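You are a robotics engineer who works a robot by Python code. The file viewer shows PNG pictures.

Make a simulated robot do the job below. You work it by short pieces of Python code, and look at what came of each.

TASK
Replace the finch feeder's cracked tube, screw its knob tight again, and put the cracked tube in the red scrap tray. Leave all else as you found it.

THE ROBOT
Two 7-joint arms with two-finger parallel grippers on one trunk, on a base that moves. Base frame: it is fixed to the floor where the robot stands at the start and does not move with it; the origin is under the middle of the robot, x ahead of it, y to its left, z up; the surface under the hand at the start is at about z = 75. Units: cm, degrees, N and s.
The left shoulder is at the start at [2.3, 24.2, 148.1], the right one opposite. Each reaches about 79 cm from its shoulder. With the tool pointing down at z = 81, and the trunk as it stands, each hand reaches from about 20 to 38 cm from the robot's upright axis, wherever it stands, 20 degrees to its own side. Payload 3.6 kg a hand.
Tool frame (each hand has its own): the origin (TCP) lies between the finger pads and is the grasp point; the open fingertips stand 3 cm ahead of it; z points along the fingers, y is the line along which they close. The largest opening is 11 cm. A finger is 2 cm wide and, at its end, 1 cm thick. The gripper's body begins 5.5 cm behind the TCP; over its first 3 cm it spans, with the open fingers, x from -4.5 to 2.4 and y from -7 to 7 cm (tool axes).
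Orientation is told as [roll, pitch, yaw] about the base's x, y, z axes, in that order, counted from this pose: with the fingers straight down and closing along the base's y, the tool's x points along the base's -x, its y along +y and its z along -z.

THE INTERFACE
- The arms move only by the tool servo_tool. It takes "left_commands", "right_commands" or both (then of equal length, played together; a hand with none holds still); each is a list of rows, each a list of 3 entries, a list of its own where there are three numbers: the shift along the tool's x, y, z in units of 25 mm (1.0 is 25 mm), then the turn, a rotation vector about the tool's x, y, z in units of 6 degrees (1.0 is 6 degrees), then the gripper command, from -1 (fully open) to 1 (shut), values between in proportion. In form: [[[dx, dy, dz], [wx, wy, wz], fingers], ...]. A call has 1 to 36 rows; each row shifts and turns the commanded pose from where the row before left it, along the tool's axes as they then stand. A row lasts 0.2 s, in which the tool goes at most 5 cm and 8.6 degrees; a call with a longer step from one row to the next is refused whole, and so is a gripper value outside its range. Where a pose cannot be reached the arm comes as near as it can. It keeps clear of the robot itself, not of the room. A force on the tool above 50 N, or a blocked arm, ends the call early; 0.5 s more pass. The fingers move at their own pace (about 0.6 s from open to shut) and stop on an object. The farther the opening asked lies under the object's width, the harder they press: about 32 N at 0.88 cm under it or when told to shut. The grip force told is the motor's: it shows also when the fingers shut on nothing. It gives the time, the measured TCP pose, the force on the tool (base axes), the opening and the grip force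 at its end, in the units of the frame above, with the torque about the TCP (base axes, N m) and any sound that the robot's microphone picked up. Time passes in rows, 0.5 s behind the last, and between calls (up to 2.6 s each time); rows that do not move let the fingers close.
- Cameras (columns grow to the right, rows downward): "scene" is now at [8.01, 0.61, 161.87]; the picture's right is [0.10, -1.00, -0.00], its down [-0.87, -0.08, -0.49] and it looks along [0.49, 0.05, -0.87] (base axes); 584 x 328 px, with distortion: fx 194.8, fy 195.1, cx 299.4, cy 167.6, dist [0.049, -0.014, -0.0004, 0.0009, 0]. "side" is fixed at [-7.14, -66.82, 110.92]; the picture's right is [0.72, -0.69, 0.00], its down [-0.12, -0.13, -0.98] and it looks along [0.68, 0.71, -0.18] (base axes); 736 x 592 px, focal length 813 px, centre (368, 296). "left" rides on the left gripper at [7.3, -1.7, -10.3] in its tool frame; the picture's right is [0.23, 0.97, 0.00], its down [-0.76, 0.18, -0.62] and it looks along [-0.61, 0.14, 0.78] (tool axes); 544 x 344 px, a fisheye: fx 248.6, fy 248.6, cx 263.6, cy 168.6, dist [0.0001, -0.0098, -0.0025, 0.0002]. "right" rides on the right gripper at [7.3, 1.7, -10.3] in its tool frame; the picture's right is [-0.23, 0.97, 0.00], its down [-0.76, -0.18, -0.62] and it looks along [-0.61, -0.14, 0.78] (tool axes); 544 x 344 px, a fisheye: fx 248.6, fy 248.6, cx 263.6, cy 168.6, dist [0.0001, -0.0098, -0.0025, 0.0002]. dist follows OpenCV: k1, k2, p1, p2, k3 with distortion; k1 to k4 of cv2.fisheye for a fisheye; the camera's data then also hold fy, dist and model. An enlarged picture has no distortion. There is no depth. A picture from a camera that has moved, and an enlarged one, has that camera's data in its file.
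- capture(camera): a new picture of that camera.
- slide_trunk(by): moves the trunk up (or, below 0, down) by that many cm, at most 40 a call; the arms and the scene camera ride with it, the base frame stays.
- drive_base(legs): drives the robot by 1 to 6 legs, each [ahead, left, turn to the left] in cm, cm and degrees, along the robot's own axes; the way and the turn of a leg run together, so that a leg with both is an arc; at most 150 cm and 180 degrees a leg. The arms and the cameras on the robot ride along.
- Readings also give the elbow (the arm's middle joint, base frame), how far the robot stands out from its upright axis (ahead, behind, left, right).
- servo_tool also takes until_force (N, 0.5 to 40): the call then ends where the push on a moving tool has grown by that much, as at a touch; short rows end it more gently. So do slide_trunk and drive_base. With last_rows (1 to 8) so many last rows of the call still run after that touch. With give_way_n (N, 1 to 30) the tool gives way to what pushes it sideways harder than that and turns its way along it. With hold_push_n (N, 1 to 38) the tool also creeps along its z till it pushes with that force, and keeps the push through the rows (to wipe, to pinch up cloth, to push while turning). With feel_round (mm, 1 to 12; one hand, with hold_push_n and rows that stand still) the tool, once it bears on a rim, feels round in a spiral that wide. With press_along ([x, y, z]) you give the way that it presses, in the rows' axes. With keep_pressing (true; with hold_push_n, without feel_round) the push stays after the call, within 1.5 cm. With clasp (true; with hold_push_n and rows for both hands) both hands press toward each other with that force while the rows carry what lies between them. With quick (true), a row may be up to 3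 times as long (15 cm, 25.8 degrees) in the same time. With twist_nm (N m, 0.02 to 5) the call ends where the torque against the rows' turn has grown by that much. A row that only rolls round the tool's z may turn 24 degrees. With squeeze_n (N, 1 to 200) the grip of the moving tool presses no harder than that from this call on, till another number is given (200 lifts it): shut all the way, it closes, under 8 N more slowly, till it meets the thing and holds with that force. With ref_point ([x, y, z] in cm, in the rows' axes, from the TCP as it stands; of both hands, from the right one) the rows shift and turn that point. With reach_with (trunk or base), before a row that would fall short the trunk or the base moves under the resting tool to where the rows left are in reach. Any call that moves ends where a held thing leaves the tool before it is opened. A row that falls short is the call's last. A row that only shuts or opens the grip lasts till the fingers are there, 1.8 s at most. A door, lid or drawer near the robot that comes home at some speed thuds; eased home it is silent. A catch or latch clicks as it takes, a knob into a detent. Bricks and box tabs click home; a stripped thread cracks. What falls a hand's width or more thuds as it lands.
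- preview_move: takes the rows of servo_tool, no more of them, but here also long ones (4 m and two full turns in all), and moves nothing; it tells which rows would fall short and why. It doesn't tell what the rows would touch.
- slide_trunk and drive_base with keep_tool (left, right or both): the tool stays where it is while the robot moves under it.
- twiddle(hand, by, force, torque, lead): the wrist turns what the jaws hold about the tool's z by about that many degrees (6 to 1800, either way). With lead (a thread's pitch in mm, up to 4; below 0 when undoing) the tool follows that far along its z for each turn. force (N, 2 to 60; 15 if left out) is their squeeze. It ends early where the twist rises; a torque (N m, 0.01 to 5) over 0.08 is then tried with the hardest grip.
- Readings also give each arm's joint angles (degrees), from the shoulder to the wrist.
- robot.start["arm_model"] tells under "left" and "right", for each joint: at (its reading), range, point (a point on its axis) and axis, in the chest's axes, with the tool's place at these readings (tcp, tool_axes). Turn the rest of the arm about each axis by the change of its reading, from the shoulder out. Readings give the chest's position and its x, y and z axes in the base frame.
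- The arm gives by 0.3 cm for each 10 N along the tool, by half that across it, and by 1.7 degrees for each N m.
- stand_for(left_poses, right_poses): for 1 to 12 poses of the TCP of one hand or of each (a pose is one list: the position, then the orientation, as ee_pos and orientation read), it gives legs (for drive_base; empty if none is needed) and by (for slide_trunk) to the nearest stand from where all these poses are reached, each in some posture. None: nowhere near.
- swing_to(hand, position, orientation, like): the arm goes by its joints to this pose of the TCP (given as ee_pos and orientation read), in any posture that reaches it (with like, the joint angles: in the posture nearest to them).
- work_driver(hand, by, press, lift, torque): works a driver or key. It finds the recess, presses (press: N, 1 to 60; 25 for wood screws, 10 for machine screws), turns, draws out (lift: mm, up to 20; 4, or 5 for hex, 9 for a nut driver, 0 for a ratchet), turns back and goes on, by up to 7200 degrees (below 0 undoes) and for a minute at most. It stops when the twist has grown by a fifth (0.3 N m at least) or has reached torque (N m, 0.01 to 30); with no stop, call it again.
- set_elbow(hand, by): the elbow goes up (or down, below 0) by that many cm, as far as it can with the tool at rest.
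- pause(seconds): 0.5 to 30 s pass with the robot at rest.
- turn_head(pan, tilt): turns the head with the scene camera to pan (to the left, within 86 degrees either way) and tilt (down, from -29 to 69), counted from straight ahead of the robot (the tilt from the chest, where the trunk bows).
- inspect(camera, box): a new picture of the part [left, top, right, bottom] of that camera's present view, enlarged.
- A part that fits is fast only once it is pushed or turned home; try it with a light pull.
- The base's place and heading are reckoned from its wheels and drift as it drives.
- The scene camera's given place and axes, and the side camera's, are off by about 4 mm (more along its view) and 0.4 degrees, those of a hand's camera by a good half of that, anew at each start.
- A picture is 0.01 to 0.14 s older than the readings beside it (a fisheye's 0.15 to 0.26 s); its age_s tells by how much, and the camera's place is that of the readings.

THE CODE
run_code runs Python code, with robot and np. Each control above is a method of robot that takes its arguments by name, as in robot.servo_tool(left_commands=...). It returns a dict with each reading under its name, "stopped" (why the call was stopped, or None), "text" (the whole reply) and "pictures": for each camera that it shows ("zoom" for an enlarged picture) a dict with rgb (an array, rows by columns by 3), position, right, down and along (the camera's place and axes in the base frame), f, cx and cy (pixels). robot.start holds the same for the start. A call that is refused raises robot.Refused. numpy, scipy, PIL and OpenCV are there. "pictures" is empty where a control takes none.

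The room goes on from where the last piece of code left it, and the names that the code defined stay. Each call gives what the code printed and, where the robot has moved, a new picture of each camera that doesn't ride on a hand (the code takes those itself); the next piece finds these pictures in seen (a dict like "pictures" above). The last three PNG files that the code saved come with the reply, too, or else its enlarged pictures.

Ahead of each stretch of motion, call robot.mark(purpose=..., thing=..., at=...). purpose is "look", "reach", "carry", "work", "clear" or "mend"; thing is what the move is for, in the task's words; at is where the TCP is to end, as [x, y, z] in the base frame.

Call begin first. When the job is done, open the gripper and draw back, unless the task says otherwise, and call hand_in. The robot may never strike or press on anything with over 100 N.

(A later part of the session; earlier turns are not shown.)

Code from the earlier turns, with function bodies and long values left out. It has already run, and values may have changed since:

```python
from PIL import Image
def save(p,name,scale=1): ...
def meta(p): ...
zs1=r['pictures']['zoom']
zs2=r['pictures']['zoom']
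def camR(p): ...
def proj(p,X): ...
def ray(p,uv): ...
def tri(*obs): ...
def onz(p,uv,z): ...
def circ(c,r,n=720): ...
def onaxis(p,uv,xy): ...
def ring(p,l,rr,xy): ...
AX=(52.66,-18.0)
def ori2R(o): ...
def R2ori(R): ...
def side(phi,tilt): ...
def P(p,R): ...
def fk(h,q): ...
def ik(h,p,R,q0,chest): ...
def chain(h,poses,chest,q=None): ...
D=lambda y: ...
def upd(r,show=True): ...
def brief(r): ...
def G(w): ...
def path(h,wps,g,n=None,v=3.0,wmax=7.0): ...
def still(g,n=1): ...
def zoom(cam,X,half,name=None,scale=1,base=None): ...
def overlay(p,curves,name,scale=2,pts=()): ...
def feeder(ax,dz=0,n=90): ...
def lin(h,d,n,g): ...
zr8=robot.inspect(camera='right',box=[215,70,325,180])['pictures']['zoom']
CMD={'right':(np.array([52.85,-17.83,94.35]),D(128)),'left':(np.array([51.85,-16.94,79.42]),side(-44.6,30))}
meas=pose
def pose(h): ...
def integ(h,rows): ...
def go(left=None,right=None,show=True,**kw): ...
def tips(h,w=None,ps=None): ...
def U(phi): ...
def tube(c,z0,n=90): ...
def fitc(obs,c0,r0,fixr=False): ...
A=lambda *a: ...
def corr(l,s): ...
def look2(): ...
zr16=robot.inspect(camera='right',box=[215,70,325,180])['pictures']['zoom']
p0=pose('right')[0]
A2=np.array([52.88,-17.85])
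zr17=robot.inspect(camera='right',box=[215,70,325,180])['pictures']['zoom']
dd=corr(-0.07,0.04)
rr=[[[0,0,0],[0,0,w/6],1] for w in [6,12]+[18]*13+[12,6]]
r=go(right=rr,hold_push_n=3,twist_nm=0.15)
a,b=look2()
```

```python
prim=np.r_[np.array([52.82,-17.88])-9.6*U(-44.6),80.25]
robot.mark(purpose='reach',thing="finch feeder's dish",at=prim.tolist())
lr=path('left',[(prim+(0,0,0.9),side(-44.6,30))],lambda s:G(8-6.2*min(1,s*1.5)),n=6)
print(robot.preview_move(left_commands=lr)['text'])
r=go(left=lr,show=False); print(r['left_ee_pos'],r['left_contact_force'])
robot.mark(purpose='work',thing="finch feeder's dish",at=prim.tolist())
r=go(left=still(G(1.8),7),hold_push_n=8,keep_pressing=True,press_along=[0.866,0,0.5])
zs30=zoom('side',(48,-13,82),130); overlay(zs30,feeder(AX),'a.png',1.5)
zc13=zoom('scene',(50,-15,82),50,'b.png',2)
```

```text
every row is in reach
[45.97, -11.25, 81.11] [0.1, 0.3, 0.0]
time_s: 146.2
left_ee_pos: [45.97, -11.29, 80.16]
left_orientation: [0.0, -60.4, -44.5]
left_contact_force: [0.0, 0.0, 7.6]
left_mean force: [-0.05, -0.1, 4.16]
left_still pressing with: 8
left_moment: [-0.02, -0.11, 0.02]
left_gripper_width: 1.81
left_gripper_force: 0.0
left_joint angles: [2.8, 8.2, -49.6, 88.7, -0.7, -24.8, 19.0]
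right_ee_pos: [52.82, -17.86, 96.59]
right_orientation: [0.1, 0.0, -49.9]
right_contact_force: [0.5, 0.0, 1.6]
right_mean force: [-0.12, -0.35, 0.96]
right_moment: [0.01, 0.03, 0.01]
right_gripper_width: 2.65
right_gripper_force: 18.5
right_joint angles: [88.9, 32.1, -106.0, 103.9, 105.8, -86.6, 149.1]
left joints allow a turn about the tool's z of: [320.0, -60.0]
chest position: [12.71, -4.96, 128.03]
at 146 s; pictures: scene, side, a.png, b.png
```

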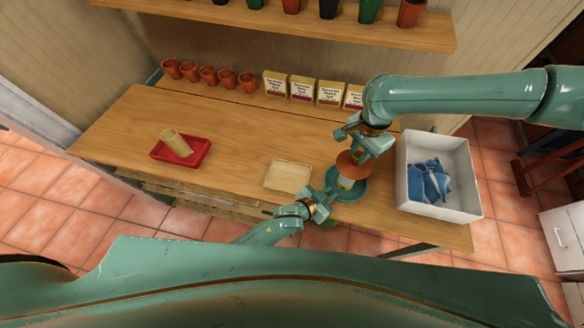

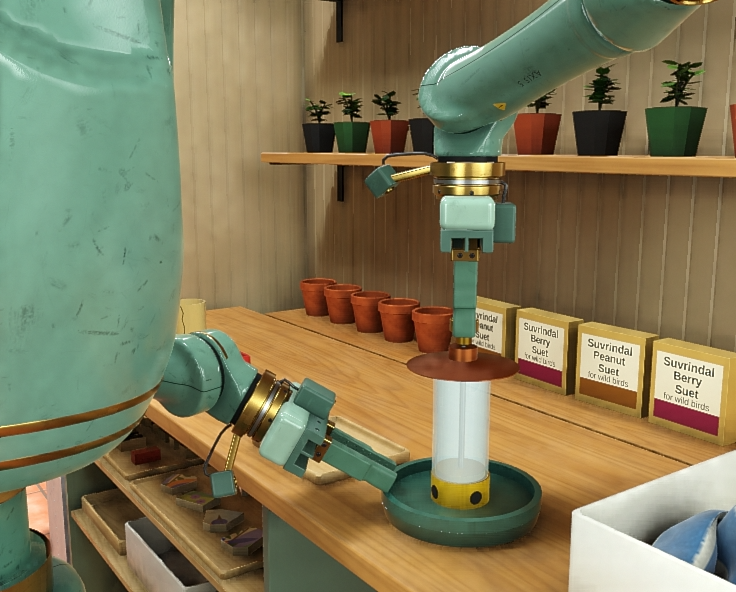

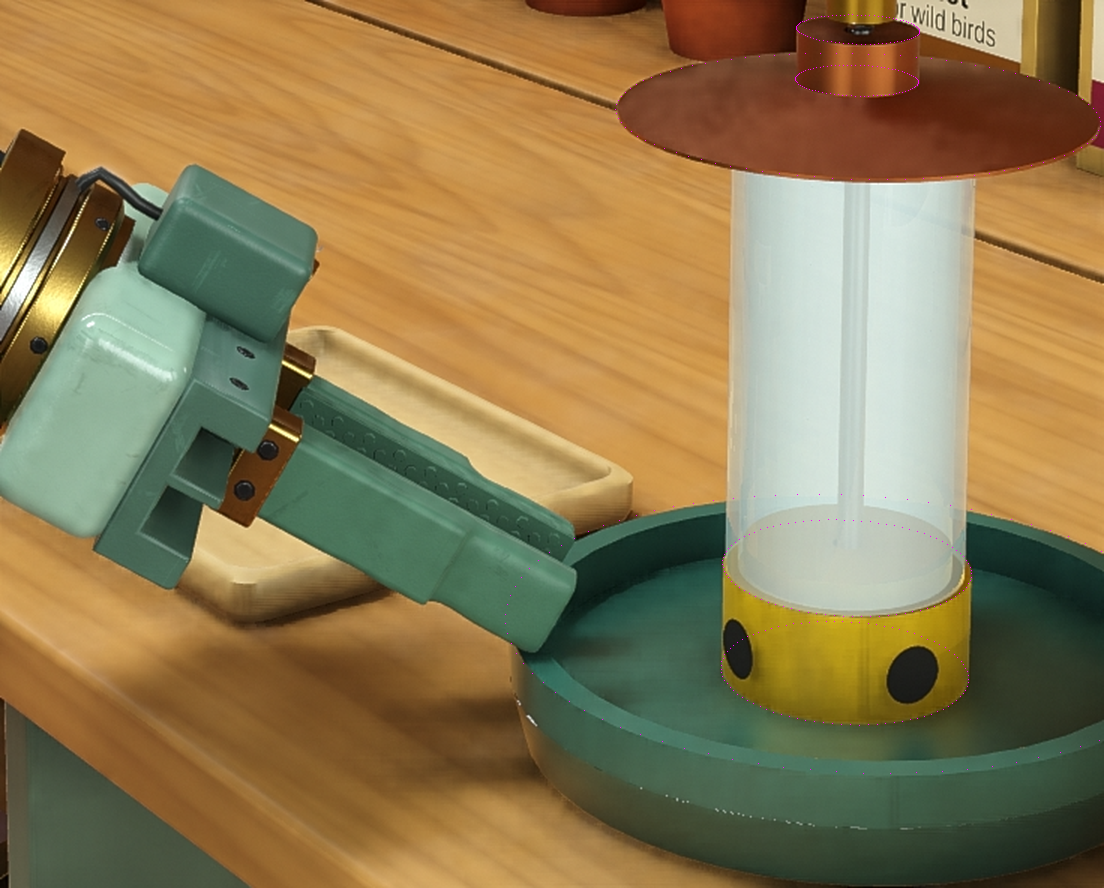

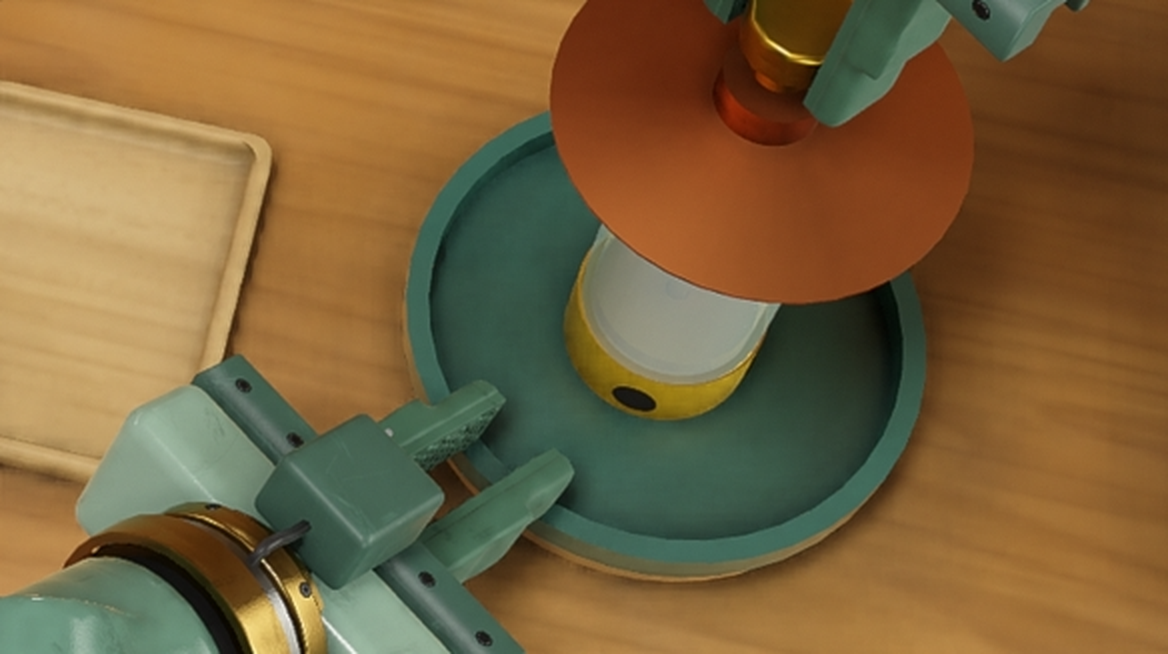

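```python
robot.mark(purpose='work',thing="finch feeder's knob",at=[52.83,-17.86,96.2])
r=brief(robot.twiddle(hand='right',by=1440,force=20,torque=0.25,lead=1.0)); CMD['right']=meas('right')
zs31=zoom('side',(52.7,-18,93),62); overlay(zs31,feeder(AX),'a.png',1.5)
zr18=robot.inspect(camera='right',box=[215,70,325,180])['pictures']['zoom']; save(zr18,'b.png',1.5)
zs32=robot.inspect(camera='side',box=[400,430,525,530])['pictures']['zoom']; save(zs32,'c.png',1)
```

```text
time_s: 209.1
left_ee_pos: [46.02, -11.24, 80.16]
left_orientation: [-0.1, -60.4, -44.4]
left_contact_force: [-0.8, -0.1, 6.5]
left_mean force: [0.01, -0.03, 7.06]
left_still pressing with: 8
left_moment: [-0.08, -0.13, 0.0]
left_gripper_width: 1.81
left_gripper_force: 0.0
left_joint angles: [2.9, 8.3, -49.5, 88.7, -0.4, -24.9, 18.9]
right_ee_pos: [52.85, -17.93, 96.03]
right_orientation: [0.3, -0.1, 128.8]
right_contact_force: [-0.3, -1.0, 0.2]
right_mean force: [-0.21, -0.1, 0.25]
right_moment: [-0.02, 0.0, 0.0]
right_gripper_width: 4.11
right_gripper_force: 0.1
right_joint angles: [78.9, 33.3, -94.0, 103.2, 104.5, -97.6, -27.5]
chest position: [12.72, -4.97, 128.03]
fingers rolled: 1314.0
strokes: 11
stopped: the twist at the wrist rose to the torque asked for
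at 209 s; pictures: scene, side, a.png, b.png, c.png
```

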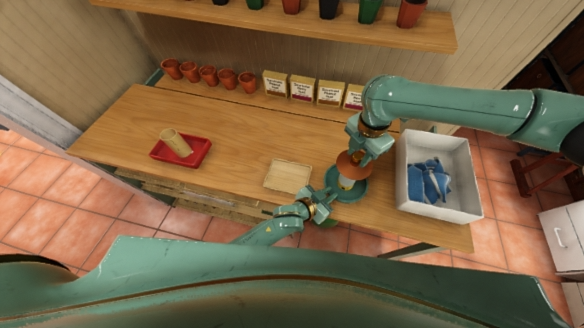

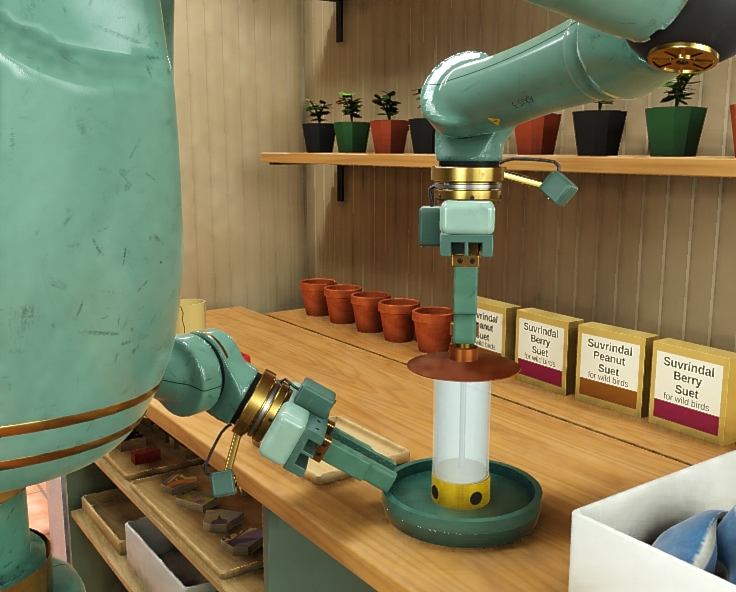

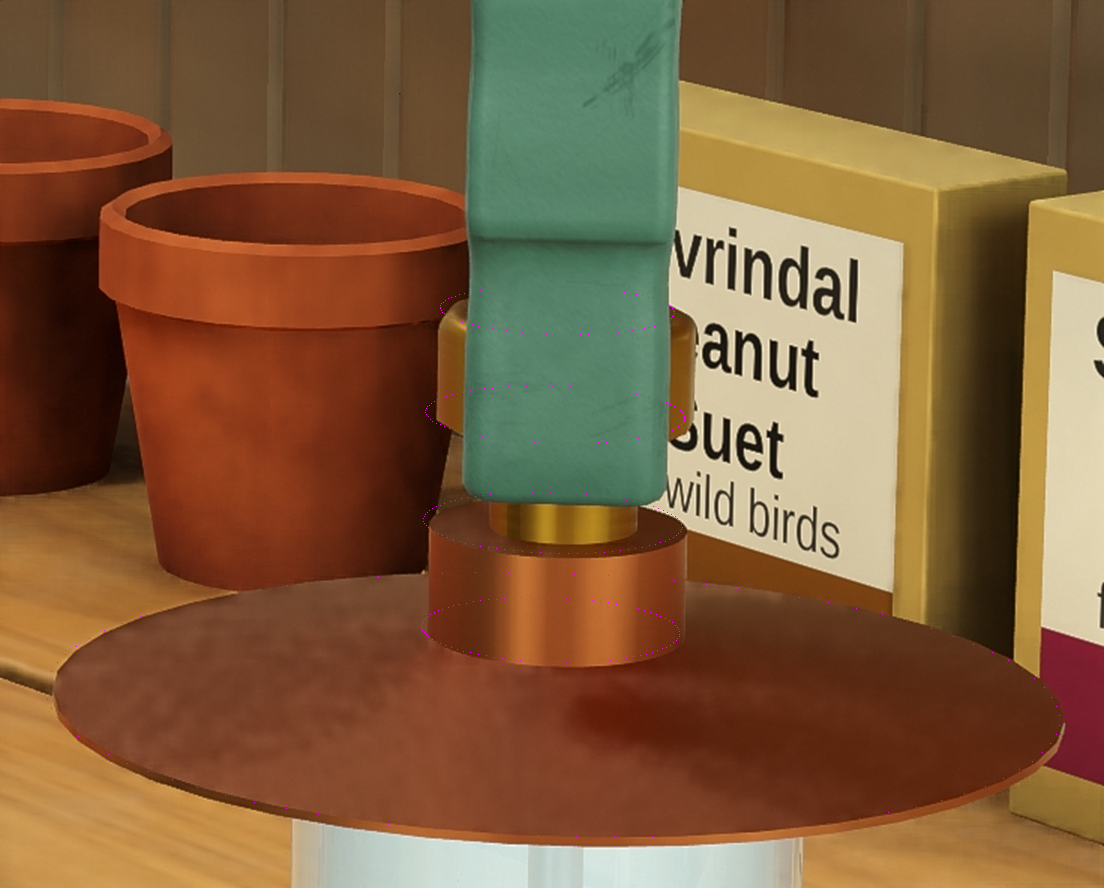

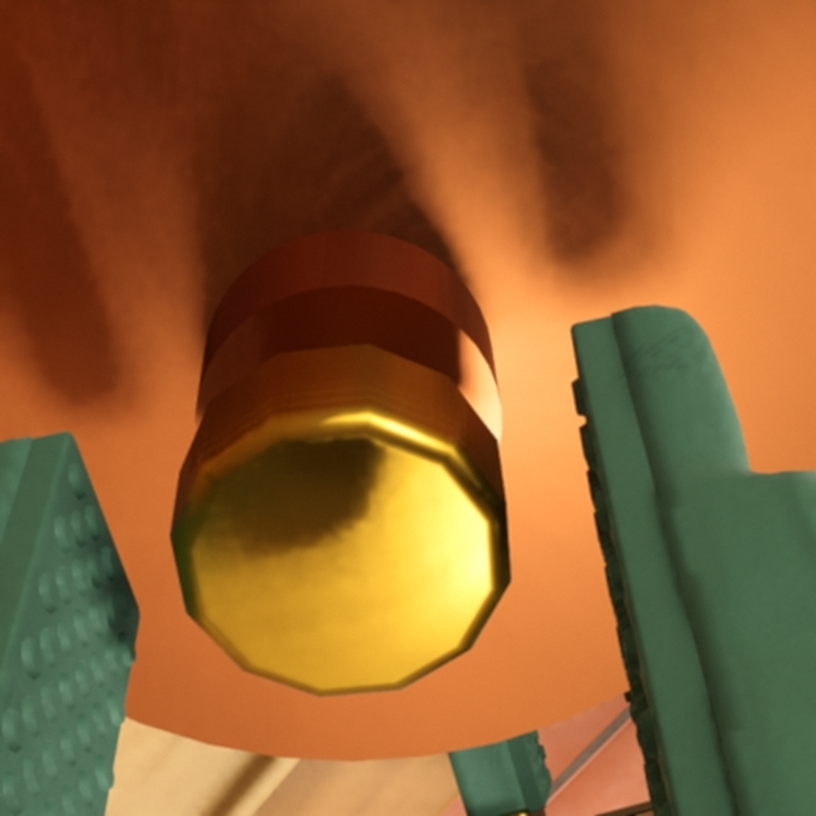

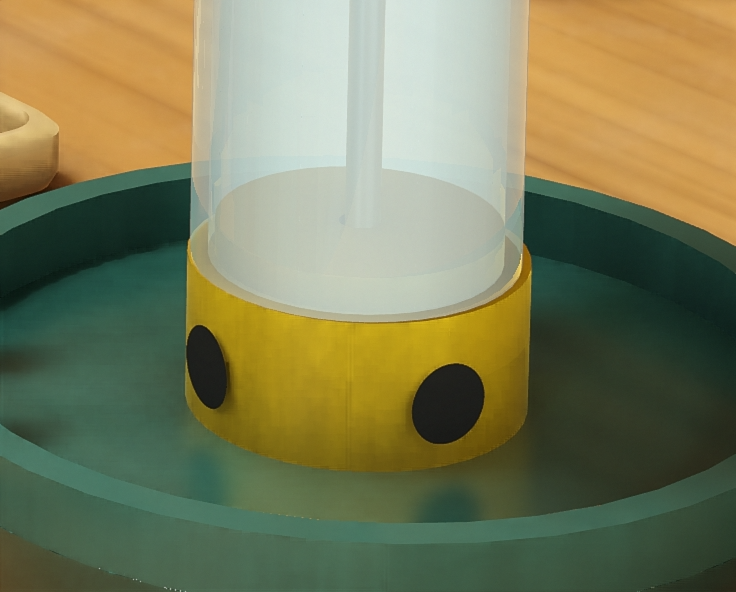

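```python
CMD['left']=meas('left')
pl=pose('left')[0]; pr=pose('right')[0]
rr=path('right',[(pr+(0,0,3.5),None),((50,-33,105),None)],lambda s:G(4.1+6.9*s),n=8)
lr=path('left',[(pl+(-0.3,0.3,2),None),((45.5,3,91),side(-32,30))],lambda s:G(1.8+9.2*max(0,(s-0.15)/0.85)),n=8)
print(robot.preview_move(left_commands=lr,right_commands=rr)['text'])
robot.mark(purpose='clear',thing="finch feeder",at=[50,-33,105])
r=go(left=lr,right=rr)
z=robot.inspect(camera='side',box=[370,300,560,560])['pictures']['zoom']
Image.fromarray(np.hstack([zs1['rgb'],z['rgb']]).astype('uint8')).save('a.png')
z=robot.inspect(camera='side',box=[400,305,525,395])['pictures']['zoom']
Image.fromarray(np.hstack([zs2['rgb'],z['rgb']]).astype('uint8')).save('b.png')
z=zoom('scene',(61,46,80),50,'c.png',2)
```

```text
every row is in reach
time_s: 211.3
left_ee_pos: [45.49, 2.97, 90.78]
left_orientation: [0.5, -59.4, -32.6]
left_contact_force: [-0.1, -0.2, -1.4]
left_moment: [0.0, 0.01, 0.0]
left_gripper_width: 10.98
left_gripper_force: 0.1
left_joint angles: [-10.4, 24.3, -34.3, 124.8, 10.3, -46.5, 26.4]
right_ee_pos: [49.8, -32.97, 105.13]
right_orientation: [0.3, -0.2, 128.9]
right_contact_force: [-1.4, 0.1, -0.8]
right_moment: [0.0, 0.01, -0.01]
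right_gripper_width: 10.99
right_gripper_force: 0.0
right_joint angles: [88.1, 62.1, -90.0, 119.0, 118.3, -105.2, -38.7]
left joints allow a turn about the tool's z of: [320.0, -90.0]
right joints allow a turn about the tool's z of: [220.0, -140.0]
chest position: [12.76, -4.99, 128.03]
at 211 s; pictures: scene, side, a.png, b.png, c.png
```

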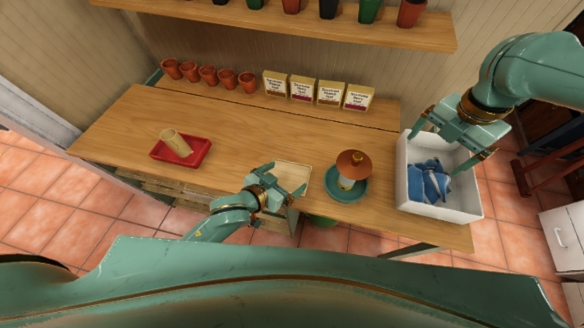

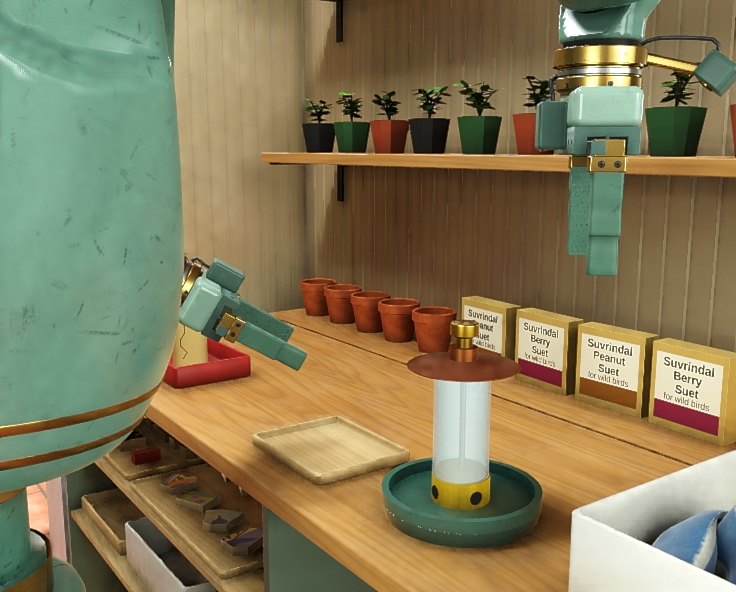

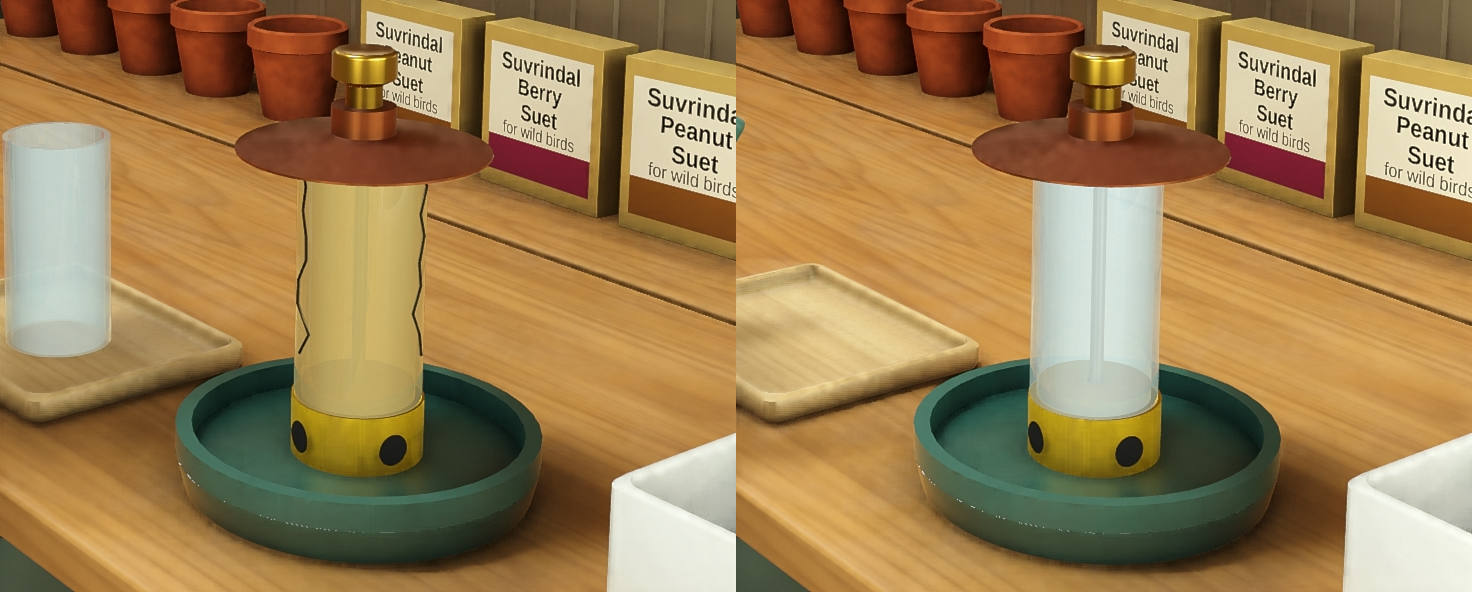

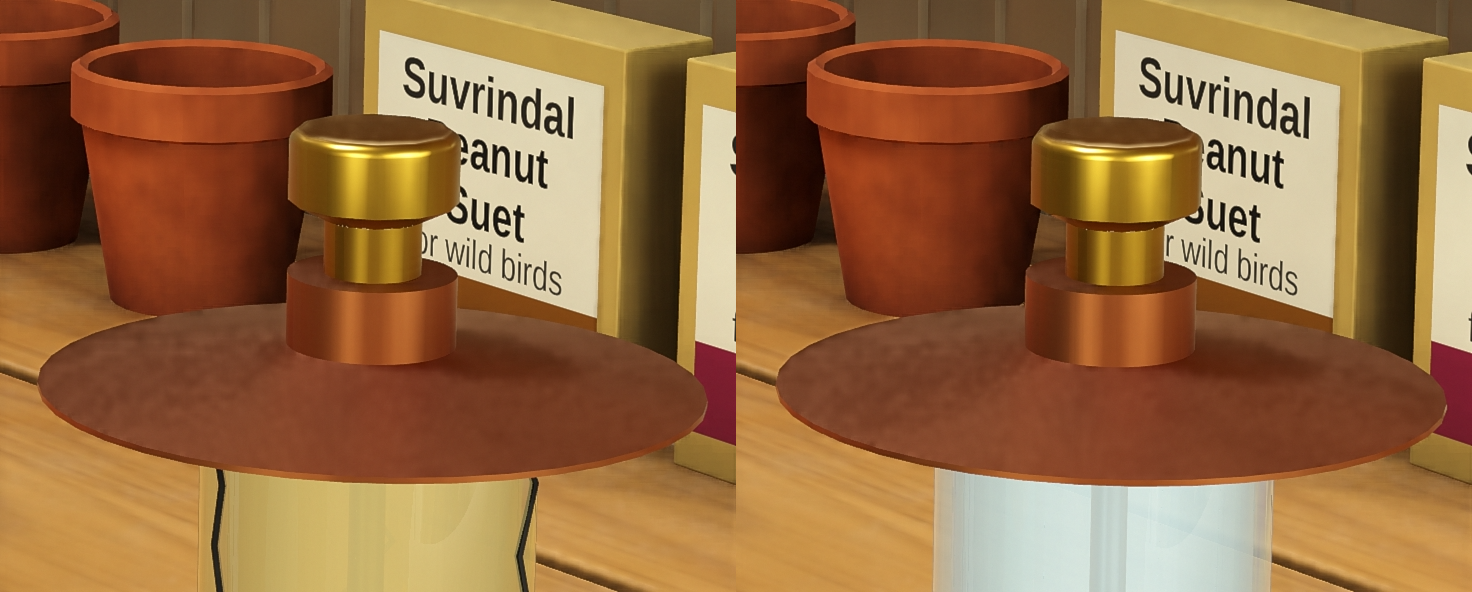

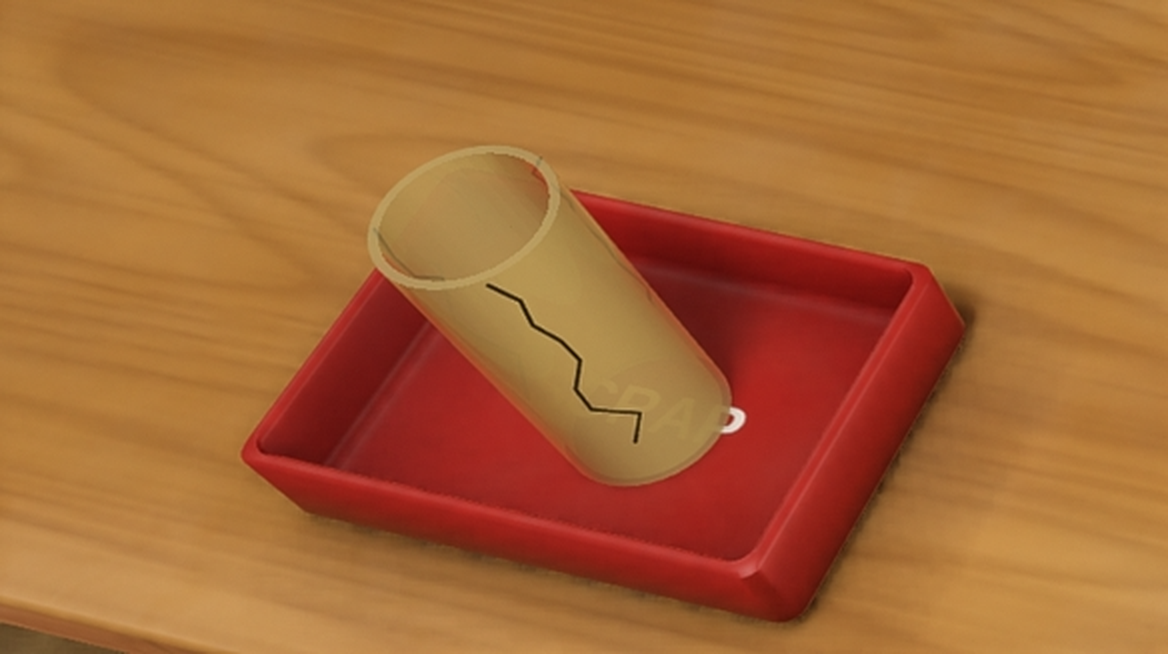

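Request:
hand_in()

```text
Handed in.
```

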